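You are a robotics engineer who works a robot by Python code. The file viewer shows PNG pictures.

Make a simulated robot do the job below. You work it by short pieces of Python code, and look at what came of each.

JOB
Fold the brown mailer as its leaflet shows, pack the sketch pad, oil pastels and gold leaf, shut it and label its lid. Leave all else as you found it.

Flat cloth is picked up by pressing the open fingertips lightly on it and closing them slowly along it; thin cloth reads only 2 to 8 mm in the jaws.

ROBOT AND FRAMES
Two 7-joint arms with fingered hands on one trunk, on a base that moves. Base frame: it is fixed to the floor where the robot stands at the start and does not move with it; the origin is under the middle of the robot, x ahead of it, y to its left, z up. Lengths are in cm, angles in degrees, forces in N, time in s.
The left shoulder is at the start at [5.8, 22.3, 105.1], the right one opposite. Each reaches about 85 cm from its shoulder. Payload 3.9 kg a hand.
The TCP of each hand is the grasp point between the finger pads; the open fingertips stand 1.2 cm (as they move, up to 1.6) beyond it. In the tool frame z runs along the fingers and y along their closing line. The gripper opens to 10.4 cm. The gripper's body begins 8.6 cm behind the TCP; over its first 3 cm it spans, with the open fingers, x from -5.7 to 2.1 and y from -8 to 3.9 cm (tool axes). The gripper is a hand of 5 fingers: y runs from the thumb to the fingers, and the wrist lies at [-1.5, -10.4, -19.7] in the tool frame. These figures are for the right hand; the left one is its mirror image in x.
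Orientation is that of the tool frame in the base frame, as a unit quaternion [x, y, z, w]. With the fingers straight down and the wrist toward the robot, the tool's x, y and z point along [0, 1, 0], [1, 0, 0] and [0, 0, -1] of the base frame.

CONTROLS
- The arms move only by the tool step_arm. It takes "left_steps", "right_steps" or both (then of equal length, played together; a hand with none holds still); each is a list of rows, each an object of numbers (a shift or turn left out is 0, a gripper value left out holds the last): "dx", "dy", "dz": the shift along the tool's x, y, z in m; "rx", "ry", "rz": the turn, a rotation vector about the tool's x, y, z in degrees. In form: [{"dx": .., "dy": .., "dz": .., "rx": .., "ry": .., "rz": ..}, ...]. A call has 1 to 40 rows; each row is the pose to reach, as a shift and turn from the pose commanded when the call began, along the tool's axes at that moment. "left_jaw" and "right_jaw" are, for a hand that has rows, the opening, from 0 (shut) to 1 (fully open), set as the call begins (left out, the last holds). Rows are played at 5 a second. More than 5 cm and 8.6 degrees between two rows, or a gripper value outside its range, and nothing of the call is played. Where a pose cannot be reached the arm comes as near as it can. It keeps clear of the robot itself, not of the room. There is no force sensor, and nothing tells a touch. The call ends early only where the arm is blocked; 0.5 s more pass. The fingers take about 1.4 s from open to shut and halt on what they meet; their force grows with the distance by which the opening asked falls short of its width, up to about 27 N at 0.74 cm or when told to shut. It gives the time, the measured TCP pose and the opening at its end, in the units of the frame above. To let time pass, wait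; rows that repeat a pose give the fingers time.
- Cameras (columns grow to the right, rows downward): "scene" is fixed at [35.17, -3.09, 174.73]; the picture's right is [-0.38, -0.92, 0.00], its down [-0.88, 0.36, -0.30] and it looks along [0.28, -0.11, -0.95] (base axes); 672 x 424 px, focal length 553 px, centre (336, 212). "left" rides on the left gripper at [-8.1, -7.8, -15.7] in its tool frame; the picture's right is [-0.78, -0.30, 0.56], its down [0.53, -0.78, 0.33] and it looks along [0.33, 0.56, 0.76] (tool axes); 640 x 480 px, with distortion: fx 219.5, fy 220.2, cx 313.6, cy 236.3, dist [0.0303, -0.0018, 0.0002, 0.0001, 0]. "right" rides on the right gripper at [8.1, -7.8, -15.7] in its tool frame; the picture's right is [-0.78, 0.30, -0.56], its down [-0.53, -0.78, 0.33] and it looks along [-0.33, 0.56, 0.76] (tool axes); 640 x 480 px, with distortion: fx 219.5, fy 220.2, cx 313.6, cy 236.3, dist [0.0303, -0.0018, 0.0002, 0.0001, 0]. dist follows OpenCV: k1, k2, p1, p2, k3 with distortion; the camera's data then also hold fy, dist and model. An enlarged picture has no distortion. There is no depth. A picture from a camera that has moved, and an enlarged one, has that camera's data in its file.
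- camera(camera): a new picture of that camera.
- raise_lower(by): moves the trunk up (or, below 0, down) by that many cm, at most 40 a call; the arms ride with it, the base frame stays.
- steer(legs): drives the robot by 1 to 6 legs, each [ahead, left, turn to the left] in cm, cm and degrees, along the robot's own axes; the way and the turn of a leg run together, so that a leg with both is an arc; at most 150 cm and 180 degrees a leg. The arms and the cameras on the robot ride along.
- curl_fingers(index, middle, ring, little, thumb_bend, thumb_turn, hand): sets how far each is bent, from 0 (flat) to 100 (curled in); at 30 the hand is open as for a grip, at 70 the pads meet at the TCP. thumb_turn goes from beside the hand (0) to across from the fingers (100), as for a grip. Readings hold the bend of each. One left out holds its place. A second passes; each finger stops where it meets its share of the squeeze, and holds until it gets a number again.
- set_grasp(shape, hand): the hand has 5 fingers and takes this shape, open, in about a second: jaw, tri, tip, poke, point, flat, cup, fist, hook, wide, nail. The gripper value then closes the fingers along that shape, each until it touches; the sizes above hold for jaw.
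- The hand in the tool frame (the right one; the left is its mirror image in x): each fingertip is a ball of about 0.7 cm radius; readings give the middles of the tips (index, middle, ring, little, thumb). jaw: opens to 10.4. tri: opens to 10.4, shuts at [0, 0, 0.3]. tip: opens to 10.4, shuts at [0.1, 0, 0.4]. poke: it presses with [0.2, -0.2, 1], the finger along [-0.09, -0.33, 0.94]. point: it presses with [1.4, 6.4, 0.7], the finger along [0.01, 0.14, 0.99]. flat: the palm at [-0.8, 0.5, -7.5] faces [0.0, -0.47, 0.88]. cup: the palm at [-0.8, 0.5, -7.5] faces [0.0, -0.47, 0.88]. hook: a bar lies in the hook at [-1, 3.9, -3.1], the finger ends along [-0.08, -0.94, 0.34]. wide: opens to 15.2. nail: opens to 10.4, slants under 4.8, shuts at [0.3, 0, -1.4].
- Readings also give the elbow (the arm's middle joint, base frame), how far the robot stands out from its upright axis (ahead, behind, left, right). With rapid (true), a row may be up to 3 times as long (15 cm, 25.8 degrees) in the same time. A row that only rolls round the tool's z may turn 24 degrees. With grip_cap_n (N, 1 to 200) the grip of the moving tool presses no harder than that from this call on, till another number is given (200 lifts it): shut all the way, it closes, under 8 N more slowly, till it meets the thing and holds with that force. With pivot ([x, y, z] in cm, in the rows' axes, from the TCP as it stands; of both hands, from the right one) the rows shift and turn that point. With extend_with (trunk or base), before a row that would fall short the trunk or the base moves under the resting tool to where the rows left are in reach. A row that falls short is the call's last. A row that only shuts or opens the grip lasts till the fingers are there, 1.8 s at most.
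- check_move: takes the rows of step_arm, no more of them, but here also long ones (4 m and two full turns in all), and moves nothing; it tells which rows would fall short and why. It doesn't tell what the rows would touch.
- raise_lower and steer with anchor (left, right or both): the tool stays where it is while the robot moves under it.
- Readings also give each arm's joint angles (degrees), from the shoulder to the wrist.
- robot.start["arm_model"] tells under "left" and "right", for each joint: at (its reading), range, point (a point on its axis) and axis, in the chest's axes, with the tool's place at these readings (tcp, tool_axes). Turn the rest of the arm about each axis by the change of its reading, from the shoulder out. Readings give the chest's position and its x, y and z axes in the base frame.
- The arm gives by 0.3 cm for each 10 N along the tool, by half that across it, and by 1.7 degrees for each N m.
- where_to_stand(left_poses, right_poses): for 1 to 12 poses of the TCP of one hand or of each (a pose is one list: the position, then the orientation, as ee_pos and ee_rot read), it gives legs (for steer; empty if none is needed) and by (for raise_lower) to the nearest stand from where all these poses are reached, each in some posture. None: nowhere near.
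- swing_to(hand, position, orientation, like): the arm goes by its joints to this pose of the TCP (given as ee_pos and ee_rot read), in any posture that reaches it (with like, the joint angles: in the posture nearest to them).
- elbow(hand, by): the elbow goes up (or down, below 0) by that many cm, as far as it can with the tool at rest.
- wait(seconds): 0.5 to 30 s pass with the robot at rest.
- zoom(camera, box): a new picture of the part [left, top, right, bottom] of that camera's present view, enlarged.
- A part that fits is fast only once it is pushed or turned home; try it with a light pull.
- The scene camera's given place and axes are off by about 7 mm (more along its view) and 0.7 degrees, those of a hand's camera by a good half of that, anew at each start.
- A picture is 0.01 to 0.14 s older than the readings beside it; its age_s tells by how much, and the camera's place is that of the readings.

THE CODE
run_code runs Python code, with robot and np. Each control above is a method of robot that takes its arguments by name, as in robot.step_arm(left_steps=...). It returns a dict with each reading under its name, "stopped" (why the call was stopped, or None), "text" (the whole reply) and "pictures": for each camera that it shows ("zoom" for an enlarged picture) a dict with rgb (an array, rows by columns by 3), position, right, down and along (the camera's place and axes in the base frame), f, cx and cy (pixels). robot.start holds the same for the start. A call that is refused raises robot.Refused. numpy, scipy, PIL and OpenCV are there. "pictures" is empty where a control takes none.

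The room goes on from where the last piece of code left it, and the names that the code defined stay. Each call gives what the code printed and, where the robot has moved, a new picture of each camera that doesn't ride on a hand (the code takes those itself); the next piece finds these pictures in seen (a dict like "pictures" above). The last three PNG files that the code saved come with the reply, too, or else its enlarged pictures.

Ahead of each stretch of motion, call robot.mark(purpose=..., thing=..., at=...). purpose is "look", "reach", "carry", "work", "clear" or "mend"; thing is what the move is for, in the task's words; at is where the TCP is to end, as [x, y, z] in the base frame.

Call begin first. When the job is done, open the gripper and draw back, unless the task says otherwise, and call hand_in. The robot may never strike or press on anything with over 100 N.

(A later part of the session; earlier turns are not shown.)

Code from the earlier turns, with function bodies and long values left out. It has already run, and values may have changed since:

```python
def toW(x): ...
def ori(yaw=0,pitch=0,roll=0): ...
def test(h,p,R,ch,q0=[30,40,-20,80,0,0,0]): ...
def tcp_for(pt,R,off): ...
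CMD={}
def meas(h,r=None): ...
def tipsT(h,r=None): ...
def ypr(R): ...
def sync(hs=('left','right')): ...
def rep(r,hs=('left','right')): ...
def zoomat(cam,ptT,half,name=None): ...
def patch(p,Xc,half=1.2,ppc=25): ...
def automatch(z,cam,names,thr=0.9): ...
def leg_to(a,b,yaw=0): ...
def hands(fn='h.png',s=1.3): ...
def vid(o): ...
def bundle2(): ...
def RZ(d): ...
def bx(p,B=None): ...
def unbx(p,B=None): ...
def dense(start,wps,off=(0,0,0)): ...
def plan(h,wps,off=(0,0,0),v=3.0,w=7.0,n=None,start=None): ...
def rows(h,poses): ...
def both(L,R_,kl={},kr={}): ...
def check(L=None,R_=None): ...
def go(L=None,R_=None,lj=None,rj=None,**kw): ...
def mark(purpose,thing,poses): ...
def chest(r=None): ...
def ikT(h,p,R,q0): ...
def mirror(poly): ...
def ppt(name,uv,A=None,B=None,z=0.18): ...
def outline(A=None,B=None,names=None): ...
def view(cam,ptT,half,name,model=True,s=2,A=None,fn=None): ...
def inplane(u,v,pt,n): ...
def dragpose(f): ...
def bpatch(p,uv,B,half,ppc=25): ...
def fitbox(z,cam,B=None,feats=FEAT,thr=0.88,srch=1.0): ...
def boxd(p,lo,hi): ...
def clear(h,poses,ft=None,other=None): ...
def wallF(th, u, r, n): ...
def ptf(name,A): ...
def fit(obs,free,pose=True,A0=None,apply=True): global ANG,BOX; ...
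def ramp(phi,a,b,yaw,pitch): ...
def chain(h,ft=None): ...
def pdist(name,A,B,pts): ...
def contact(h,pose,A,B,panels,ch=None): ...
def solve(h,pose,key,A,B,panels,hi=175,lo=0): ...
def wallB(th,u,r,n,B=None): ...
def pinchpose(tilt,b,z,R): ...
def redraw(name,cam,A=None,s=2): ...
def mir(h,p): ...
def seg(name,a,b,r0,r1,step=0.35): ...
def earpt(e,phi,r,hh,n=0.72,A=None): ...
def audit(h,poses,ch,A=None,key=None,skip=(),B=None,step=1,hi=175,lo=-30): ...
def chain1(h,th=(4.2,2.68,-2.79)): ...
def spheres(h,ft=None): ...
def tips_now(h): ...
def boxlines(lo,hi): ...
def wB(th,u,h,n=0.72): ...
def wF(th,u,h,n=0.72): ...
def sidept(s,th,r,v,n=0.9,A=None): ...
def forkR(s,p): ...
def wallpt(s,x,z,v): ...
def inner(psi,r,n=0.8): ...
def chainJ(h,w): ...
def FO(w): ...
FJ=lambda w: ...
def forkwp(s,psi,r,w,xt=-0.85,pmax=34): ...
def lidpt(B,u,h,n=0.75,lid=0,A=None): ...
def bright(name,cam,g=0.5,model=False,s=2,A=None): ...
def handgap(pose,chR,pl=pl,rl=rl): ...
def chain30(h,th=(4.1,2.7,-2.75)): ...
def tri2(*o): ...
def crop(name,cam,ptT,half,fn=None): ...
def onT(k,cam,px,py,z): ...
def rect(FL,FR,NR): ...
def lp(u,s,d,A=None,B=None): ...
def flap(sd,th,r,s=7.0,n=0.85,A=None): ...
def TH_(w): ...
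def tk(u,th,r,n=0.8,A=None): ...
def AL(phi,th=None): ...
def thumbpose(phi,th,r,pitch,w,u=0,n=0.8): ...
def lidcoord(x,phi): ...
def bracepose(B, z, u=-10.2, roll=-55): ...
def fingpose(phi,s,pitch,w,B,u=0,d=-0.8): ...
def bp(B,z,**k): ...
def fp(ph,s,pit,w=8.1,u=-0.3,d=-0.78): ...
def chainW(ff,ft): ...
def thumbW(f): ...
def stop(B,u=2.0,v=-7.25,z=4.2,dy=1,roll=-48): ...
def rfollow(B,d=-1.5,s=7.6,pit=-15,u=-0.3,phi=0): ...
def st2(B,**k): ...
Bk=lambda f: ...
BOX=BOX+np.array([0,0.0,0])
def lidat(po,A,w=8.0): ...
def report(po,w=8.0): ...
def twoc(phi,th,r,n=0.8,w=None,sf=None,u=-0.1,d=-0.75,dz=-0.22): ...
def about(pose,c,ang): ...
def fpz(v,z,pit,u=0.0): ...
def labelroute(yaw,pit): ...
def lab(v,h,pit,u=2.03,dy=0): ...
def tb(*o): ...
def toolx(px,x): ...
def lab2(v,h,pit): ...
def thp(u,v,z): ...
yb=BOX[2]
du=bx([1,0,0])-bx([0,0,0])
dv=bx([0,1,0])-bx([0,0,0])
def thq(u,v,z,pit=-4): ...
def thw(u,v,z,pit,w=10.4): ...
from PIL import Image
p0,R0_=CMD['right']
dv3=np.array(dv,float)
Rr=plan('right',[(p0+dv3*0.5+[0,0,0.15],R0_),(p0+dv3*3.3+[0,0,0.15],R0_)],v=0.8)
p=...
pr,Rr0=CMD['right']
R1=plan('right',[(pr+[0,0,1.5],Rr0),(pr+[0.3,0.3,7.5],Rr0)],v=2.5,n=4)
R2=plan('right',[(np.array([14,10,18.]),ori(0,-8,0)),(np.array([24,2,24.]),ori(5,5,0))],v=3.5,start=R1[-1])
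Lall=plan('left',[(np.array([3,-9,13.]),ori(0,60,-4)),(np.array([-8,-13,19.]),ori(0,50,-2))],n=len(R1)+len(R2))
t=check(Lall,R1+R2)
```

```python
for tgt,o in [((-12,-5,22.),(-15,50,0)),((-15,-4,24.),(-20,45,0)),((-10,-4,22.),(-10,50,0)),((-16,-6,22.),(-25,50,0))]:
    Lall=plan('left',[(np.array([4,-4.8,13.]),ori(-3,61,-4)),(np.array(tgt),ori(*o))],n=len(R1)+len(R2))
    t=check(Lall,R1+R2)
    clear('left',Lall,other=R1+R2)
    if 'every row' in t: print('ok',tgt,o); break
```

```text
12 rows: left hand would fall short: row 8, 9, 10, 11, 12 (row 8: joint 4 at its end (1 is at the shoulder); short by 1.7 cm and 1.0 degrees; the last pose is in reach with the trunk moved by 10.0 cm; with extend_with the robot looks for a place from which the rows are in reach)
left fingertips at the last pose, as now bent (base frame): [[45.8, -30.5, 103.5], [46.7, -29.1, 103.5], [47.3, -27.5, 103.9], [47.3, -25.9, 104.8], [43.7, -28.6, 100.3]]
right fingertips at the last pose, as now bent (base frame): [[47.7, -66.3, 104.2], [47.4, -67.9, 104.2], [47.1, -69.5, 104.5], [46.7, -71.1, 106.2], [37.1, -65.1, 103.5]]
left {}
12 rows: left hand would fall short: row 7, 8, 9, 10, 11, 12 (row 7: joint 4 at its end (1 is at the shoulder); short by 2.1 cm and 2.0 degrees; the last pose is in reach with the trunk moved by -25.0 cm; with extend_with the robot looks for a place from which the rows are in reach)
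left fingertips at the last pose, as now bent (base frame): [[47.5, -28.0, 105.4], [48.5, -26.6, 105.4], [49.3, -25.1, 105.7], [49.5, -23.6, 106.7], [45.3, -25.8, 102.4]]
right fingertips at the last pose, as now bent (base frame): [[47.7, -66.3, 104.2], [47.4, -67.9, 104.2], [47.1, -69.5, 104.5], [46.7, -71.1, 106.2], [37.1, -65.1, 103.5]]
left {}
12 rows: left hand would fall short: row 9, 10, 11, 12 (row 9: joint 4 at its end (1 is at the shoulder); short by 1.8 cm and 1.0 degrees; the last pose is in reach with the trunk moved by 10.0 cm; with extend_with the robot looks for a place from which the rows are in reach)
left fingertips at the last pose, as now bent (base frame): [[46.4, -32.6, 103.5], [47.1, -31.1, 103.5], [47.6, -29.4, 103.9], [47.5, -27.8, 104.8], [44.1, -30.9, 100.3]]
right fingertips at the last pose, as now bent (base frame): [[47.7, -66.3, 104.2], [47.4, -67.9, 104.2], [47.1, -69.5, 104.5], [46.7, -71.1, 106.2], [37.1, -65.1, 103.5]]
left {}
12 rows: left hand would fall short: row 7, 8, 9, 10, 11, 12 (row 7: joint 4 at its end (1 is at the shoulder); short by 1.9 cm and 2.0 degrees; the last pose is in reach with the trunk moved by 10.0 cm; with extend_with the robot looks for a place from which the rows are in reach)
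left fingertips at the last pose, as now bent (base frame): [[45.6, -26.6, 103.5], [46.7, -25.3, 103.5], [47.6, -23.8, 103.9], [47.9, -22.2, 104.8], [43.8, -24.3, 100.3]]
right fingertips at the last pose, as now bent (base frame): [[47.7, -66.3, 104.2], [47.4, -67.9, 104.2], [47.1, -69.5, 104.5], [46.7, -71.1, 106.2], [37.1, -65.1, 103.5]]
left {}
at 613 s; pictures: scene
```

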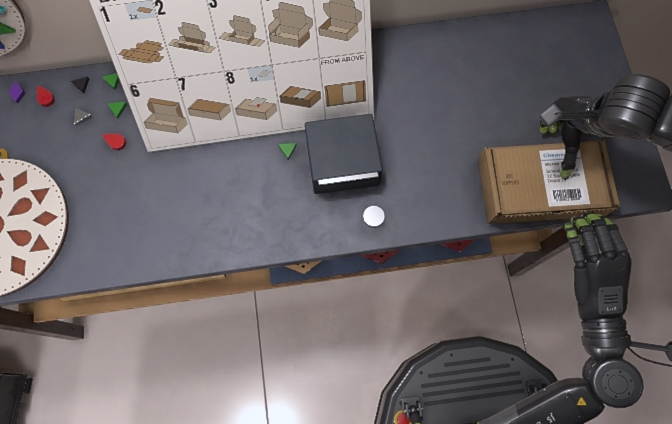

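```python
done=False
for tgt,o in [((-14,-6,18.),(-15,30,0)),((-14,-4,18.),(-15,25,0)),((-12,-5,16.),(-15,40,0)),((-14,-6,14.),(-20,45,0)),((-14,-3,20.),(-10,15,0)),((-12,-3,18.),(0,30,0))]:
    Lall=plan('left',[(np.array([4,-4.5,12.5]),ori(-3,57,-4)),(np.array(tgt),ori(*o))],n=len(R1)+len(R2))
    kw=dict(left_steps=rows('left',Lall),right_steps=rows('right',R1+R2))
    t=robot.check_move(**kw)['text']; print(tgt,o,t[:170])
    if 'every row' in t:
        clear('left',Lall,other=R1+R2); print('ok',tgt,o); print(t); done=True; break
```

```text
(-14, -6, 18.0) (-15, 30, 0) left hand would fall short: row 7, 8, 9, 10, 11, 12 (row 7: joint 4 at its end (1 is at the shoulder); short by 1.4 cm and 2.0 degrees; the last pose is in reach with the
(-14, -4, 18.0) (-15, 25, 0) left hand would fall short: row 7, 8, 9, 10, 11, 12 (row 7: joint 4 at its end (1 is at the shoulder); short by 1.2 cm and 2.0 degrees; the last pose is in reach with the
(-12, -5, 16.0) (-15, 40, 0) left hand would fall short: row 8, 9, 10, 11, 12 (row 8: joint 4 at its end (1 is at the shoulder); short by 0.6 cm and 1.0 degrees; the last pose is in reach with the tr
(-14, -6, 14.0) (-20, 45, 0) left hand would fall short: row 8, 9, 10, 11, 12 (row 8: joint 4 at its end (1 is at the shoulder); short by 0.3 cm and 0.0 degrees; the last pose is in reach with the tr
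(-14, -3, 20.0) (-10, 15, 0) left hand would fall short: row 7, 8, 9, 10, 11, 12 (row 7: joint 4 at its end (1 is at the shoulder); short by 1.7 cm and 3.0 degrees; the last pose is in reach with the
(-12, -3, 18.0) (0, 30, 0) left hand would fall short: row 9, 10, 11, 12 (row 9: joint 4 at its end (1 is at the shoulder); short by 1.9 cm and 3.0 degrees; the last pose is in reach with the trunk
at 613 s; pictures: scene
```

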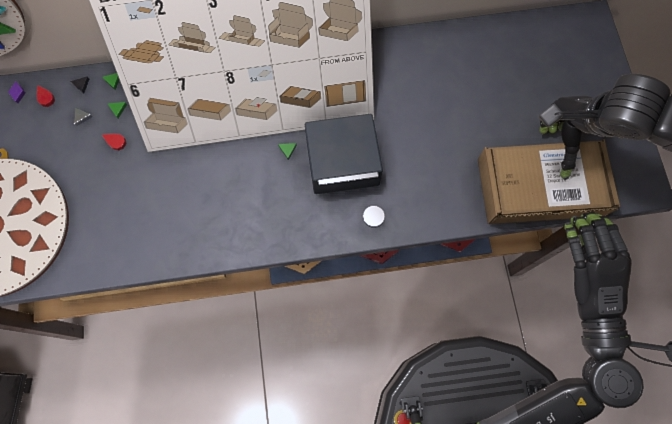

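```python
for tgt,o in [((2,-9,22.),(0,58,0)),((0,-6,24.),(0,58,0)),((3,-7,24.),(0,60,0)),((-2,-4,24.),(0,55,0)),((4,-6,24.),(0,60,-4)),((-4,-2,24.),(5,50,0))]:
    Lall=plan('left',[(np.array([5.8,-4.8,13.5]),ori(0,62,-4)),(np.array(tgt),ori(*o))],n=len(R1)+len(R2))
    kw=dict(left_steps=rows('left',Lall),right_steps=rows('right',R1+R2))
    t=robot.check_move(**kw)['text']; print(tgt,o,t[:170])
    if 'every row' in t:
        clear('left',Lall,other=R1+R2); print('ok',tgt,o); print(t); done=True; break
```

```text
(2, -9, 22.0) (0, 58, 0) left hand would fall short: row 7, 8, 9, 10, 11, 12 (row 7: the arm would meet the robot's body; short by 0.5 cm and 0.0 degrees; the last pose is in reach with the trunk
(0, -6, 24.0) (0, 58, 0) every row is in reach
left fingertips at the last pose, as now bent (base frame): [[42.0, -41.5, 105.8], [42.4, -39.9, 105.8], [42.6, -38.2, 106.1], [42.0, -36.6, 106.9],
left {}
ok (0, -6, 24.0) (0, 58, 0)
every row is in reach
left fingertips at the last pose, as now bent (base frame): [[42.0, -41.5, 105.8], [42.4, -39.9, 105.8], [42.6, -38.2, 106.1], [42.0, -36.6, 106.9], [39.8, -40.3, 102.2]]
right fingertips at the last pose, as now bent (base frame): [[47.7, -66.3, 104.2], [47.4, -67.9, 104.2], [47.1, -69.5, 104.5], [46.7, -71.1, 106.2], [37.1, -65.1, 103.5]]
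at 613 s; pictures: scene
```

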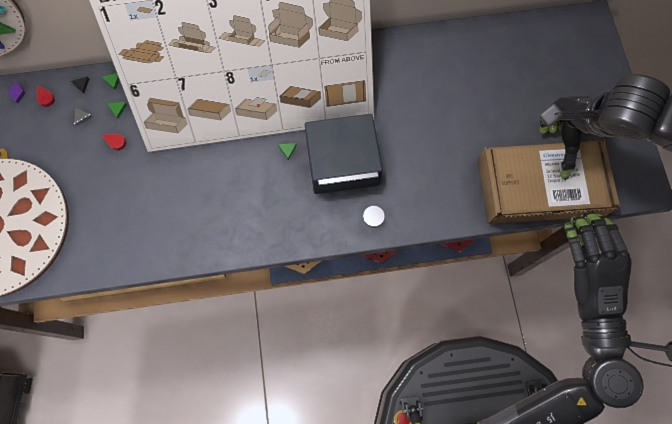

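```python
mark('clear','brown mailer',R2)
r=go(Lall[:4],R1,lj=1.0)
if not r.get('stopped'):
    r=go(Lall[4:],R2,rj=1.0)
print(tipsT('right'),tipsT('left'))
p=robot.camera(camera='right')['pictures']['right']
Image.fromarray(p['rgb']).save('/tmp/r.png')
p=robot.camera(camera='left')['pictures']['left']
Image.fromarray(p['rgb']).save('/tmp/l.png')
z=robot.zoom(camera='scene',box=[465,115,645,245])['pictures']['zoom']
Image.fromarray(z['rgb']).save('/tmp/z.png')
```

```text
t 614.8
left [ 4.84 -5.09 14.96] [-0.2 61.7 -3.1] w 15.15 err [-0.19 -0.13  0.05] 0.3deg q [  4.   5. -70. 121. -85. -67.  66.] elb [-24. -36.   4.]
right [ 8.39 12.88 11.6 ] [ -4.1 -18.    0.2] w 8.86 err [ 0.03  0.09 -0.07] 0.3deg q [ 80.  26. -76.  87.  61. -89.  61.] elb [34. -8. 30.]
t 618.1
left [-0.07 -6.09 23.97] [ 0.2 57.6 -0.2] w 15.16 err [-0.07 -0.09 -0.03] 0.4deg q [  45.    7.  -90.  139.  -60. -115.   55.] elb [-25. -15.  12.]
right [24.03  2.06 23.97] [ 4.9  4.9 -0.1] w 9.82 err [ 0.03  0.06 -0.03] 0.2deg q [ 81.  69. -62. 132.  64. -82.  55.] elb [ 51. -25.  34.]
[[22.92  7.74 24.18]
 [24.6   8.09 24.03]
 [26.36  8.14 24.39]
 [27.92  7.92 26.36]
 [24.56 -3.84 23.35]] [[  0.49  -2.72  31.77]
 [ -1.19  -2.77  31.7 ]
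 [ -2.9   -2.99  31.93]
 [ -4.65  -4.96  32.24]
 [ -0.08 -11.8   17.65]]
at 620 s; pictures: scene, r.png, l.png, z.png
```

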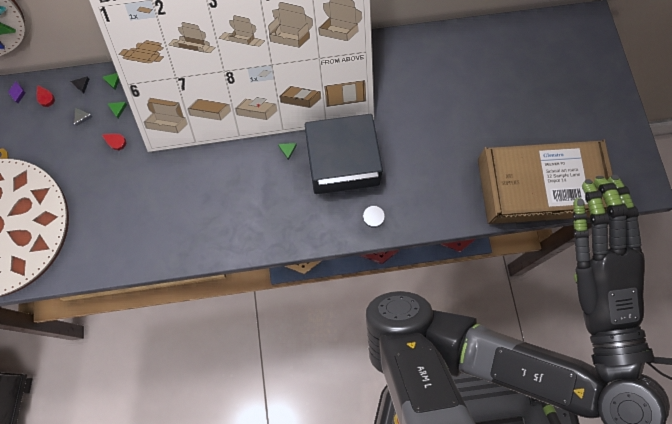

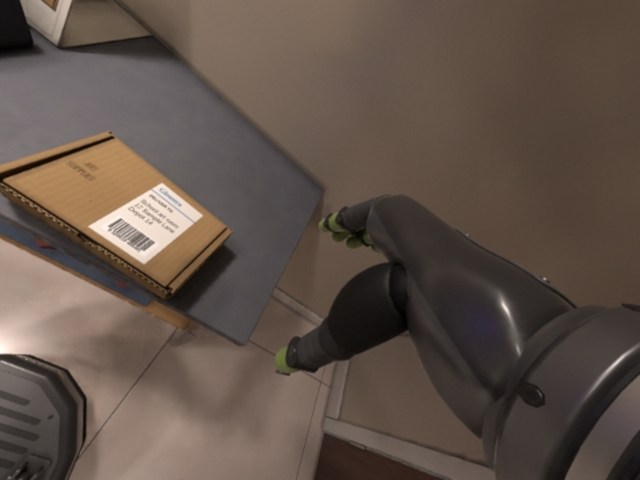

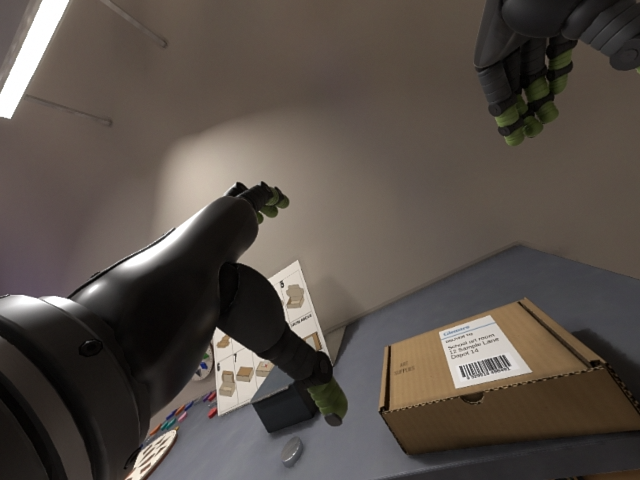

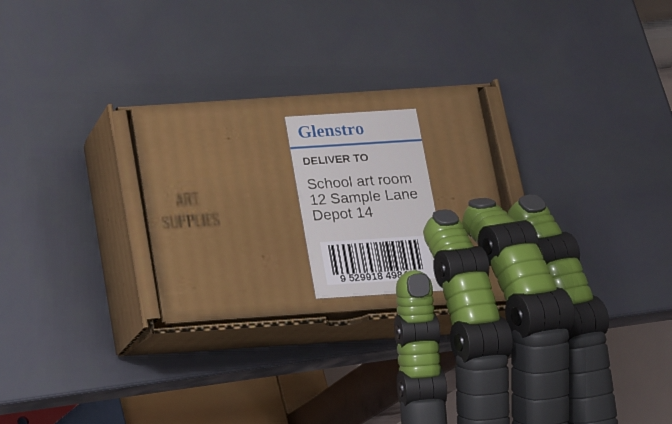

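```python
z=robot.zoom(camera='scene',box=[225,45,380,135])['pictures']['zoom']
Image.fromarray(z['rgb']).resize((1344,int(1344*z['rgb'].shape[0]/z['rgb'].shape[1])),Image.LANCZOS).save('/tmp/a.png')
z=robot.zoom(camera='left',box=[365,280,640,470])['pictures']['zoom']
Image.fromarray(z['rgb']).resize((z['rgb'].shape[1]*2,z['rgb'].shape[0]*2),Image.LANCZOS).save('/tmp/b.png')
s0=robot.start['pictures']['scene']['rgb']; s1=robot.camera(camera='scene')['pictures']['scene']['rgb']
Image.fromarray(np.vstack([s0,s1])).save('/tmp/c.png')
```

```text
at 624 s; pictures: a.png, b.png, c.png
```

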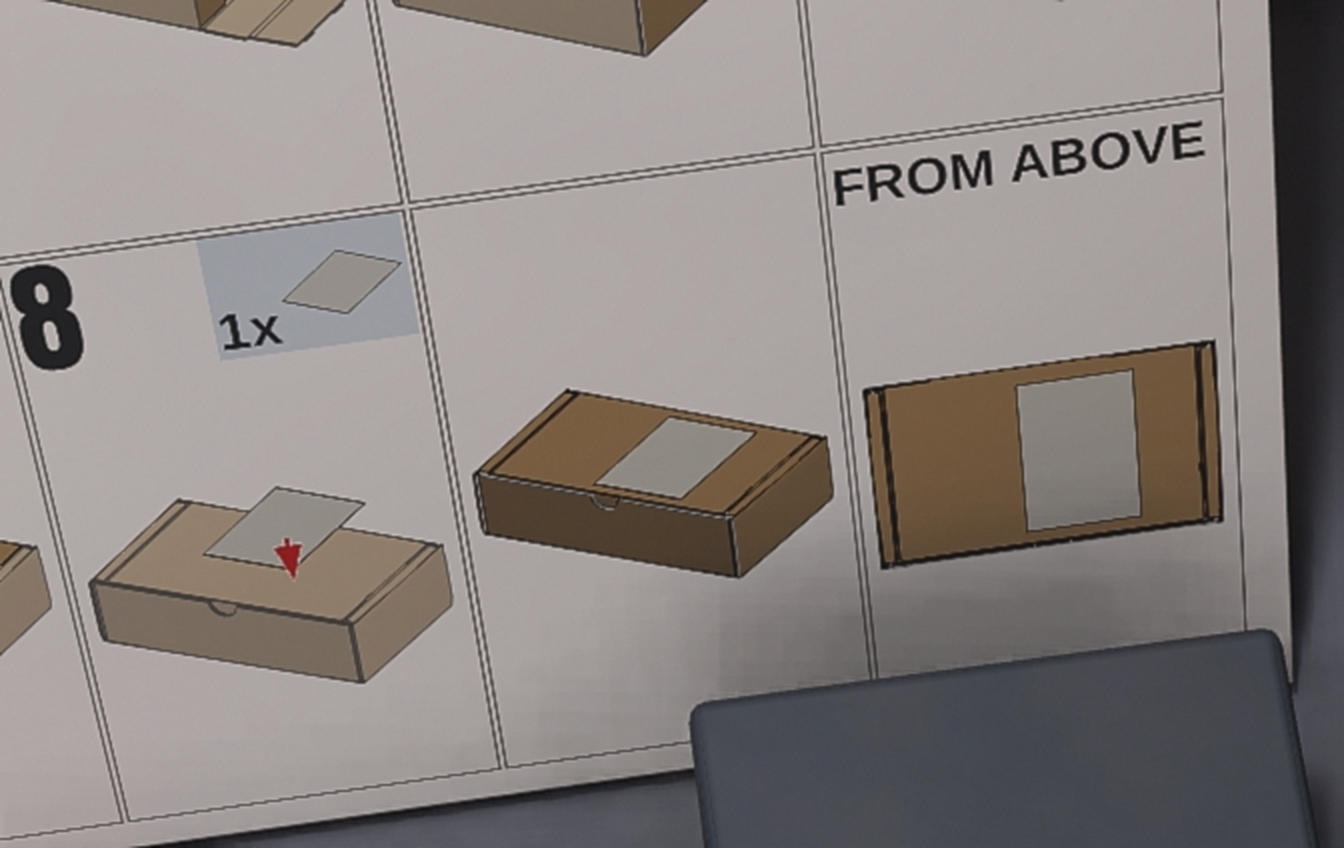

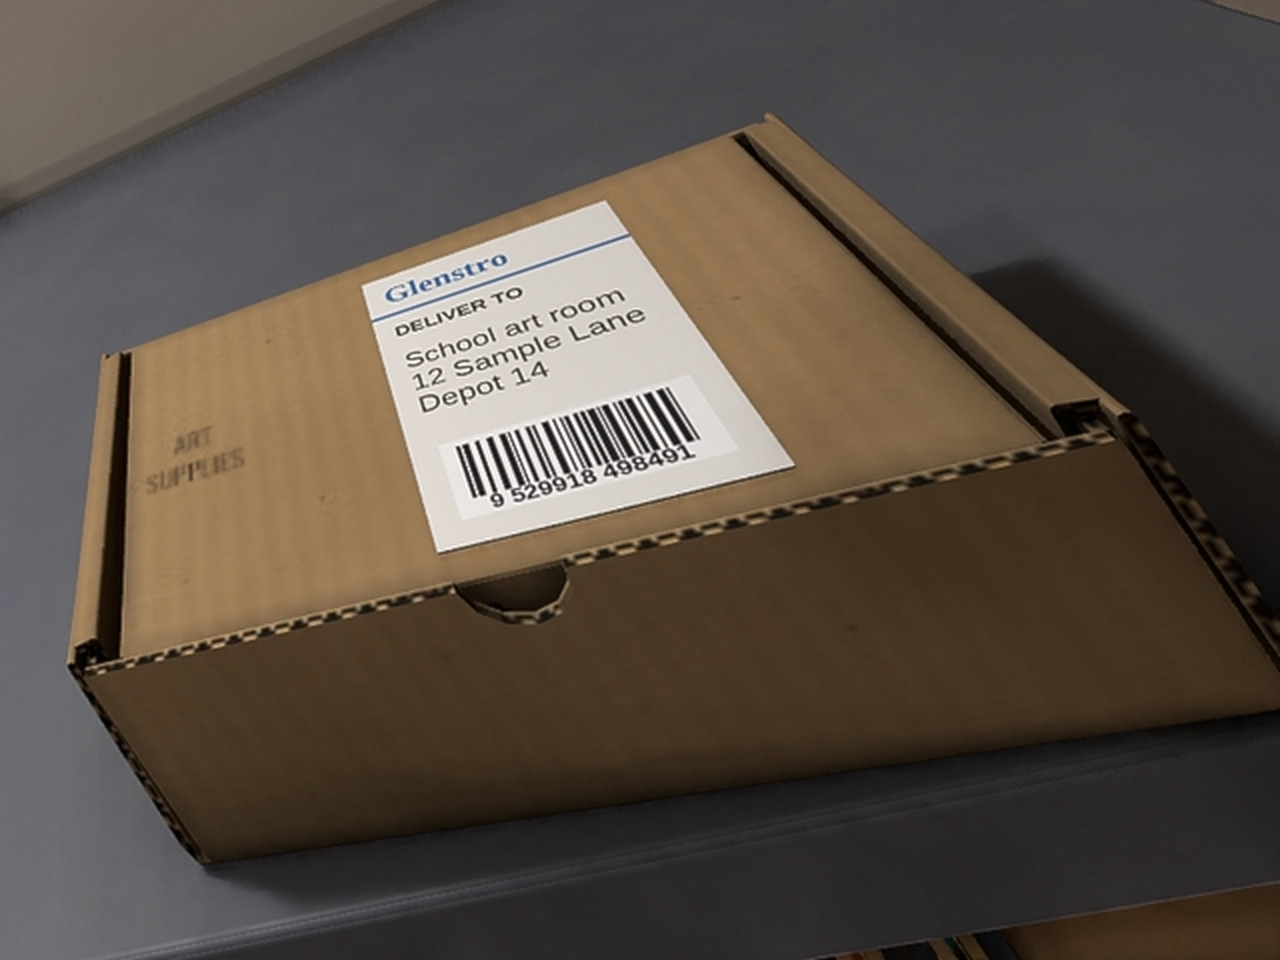

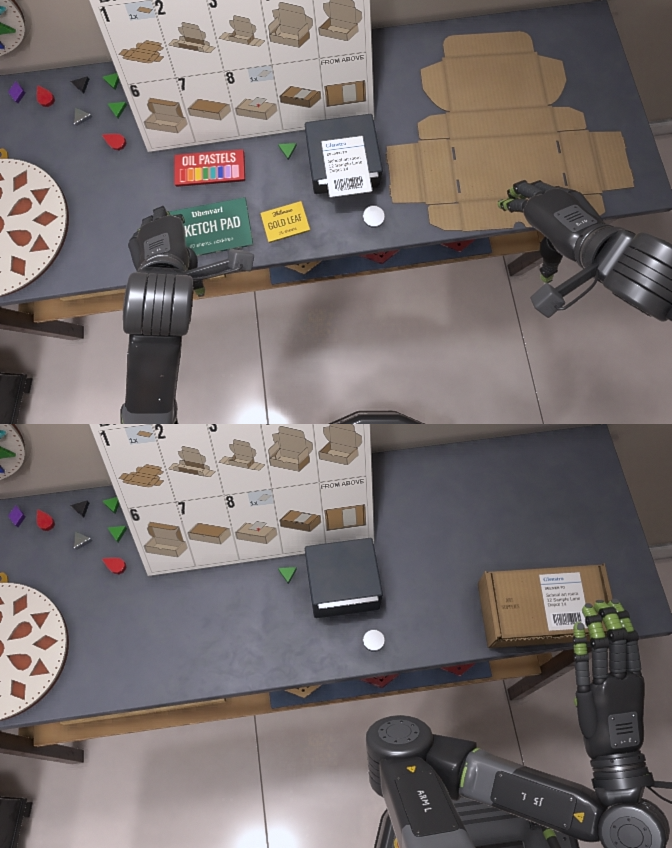

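Request:
hand_in()

```text
Handed in.
```

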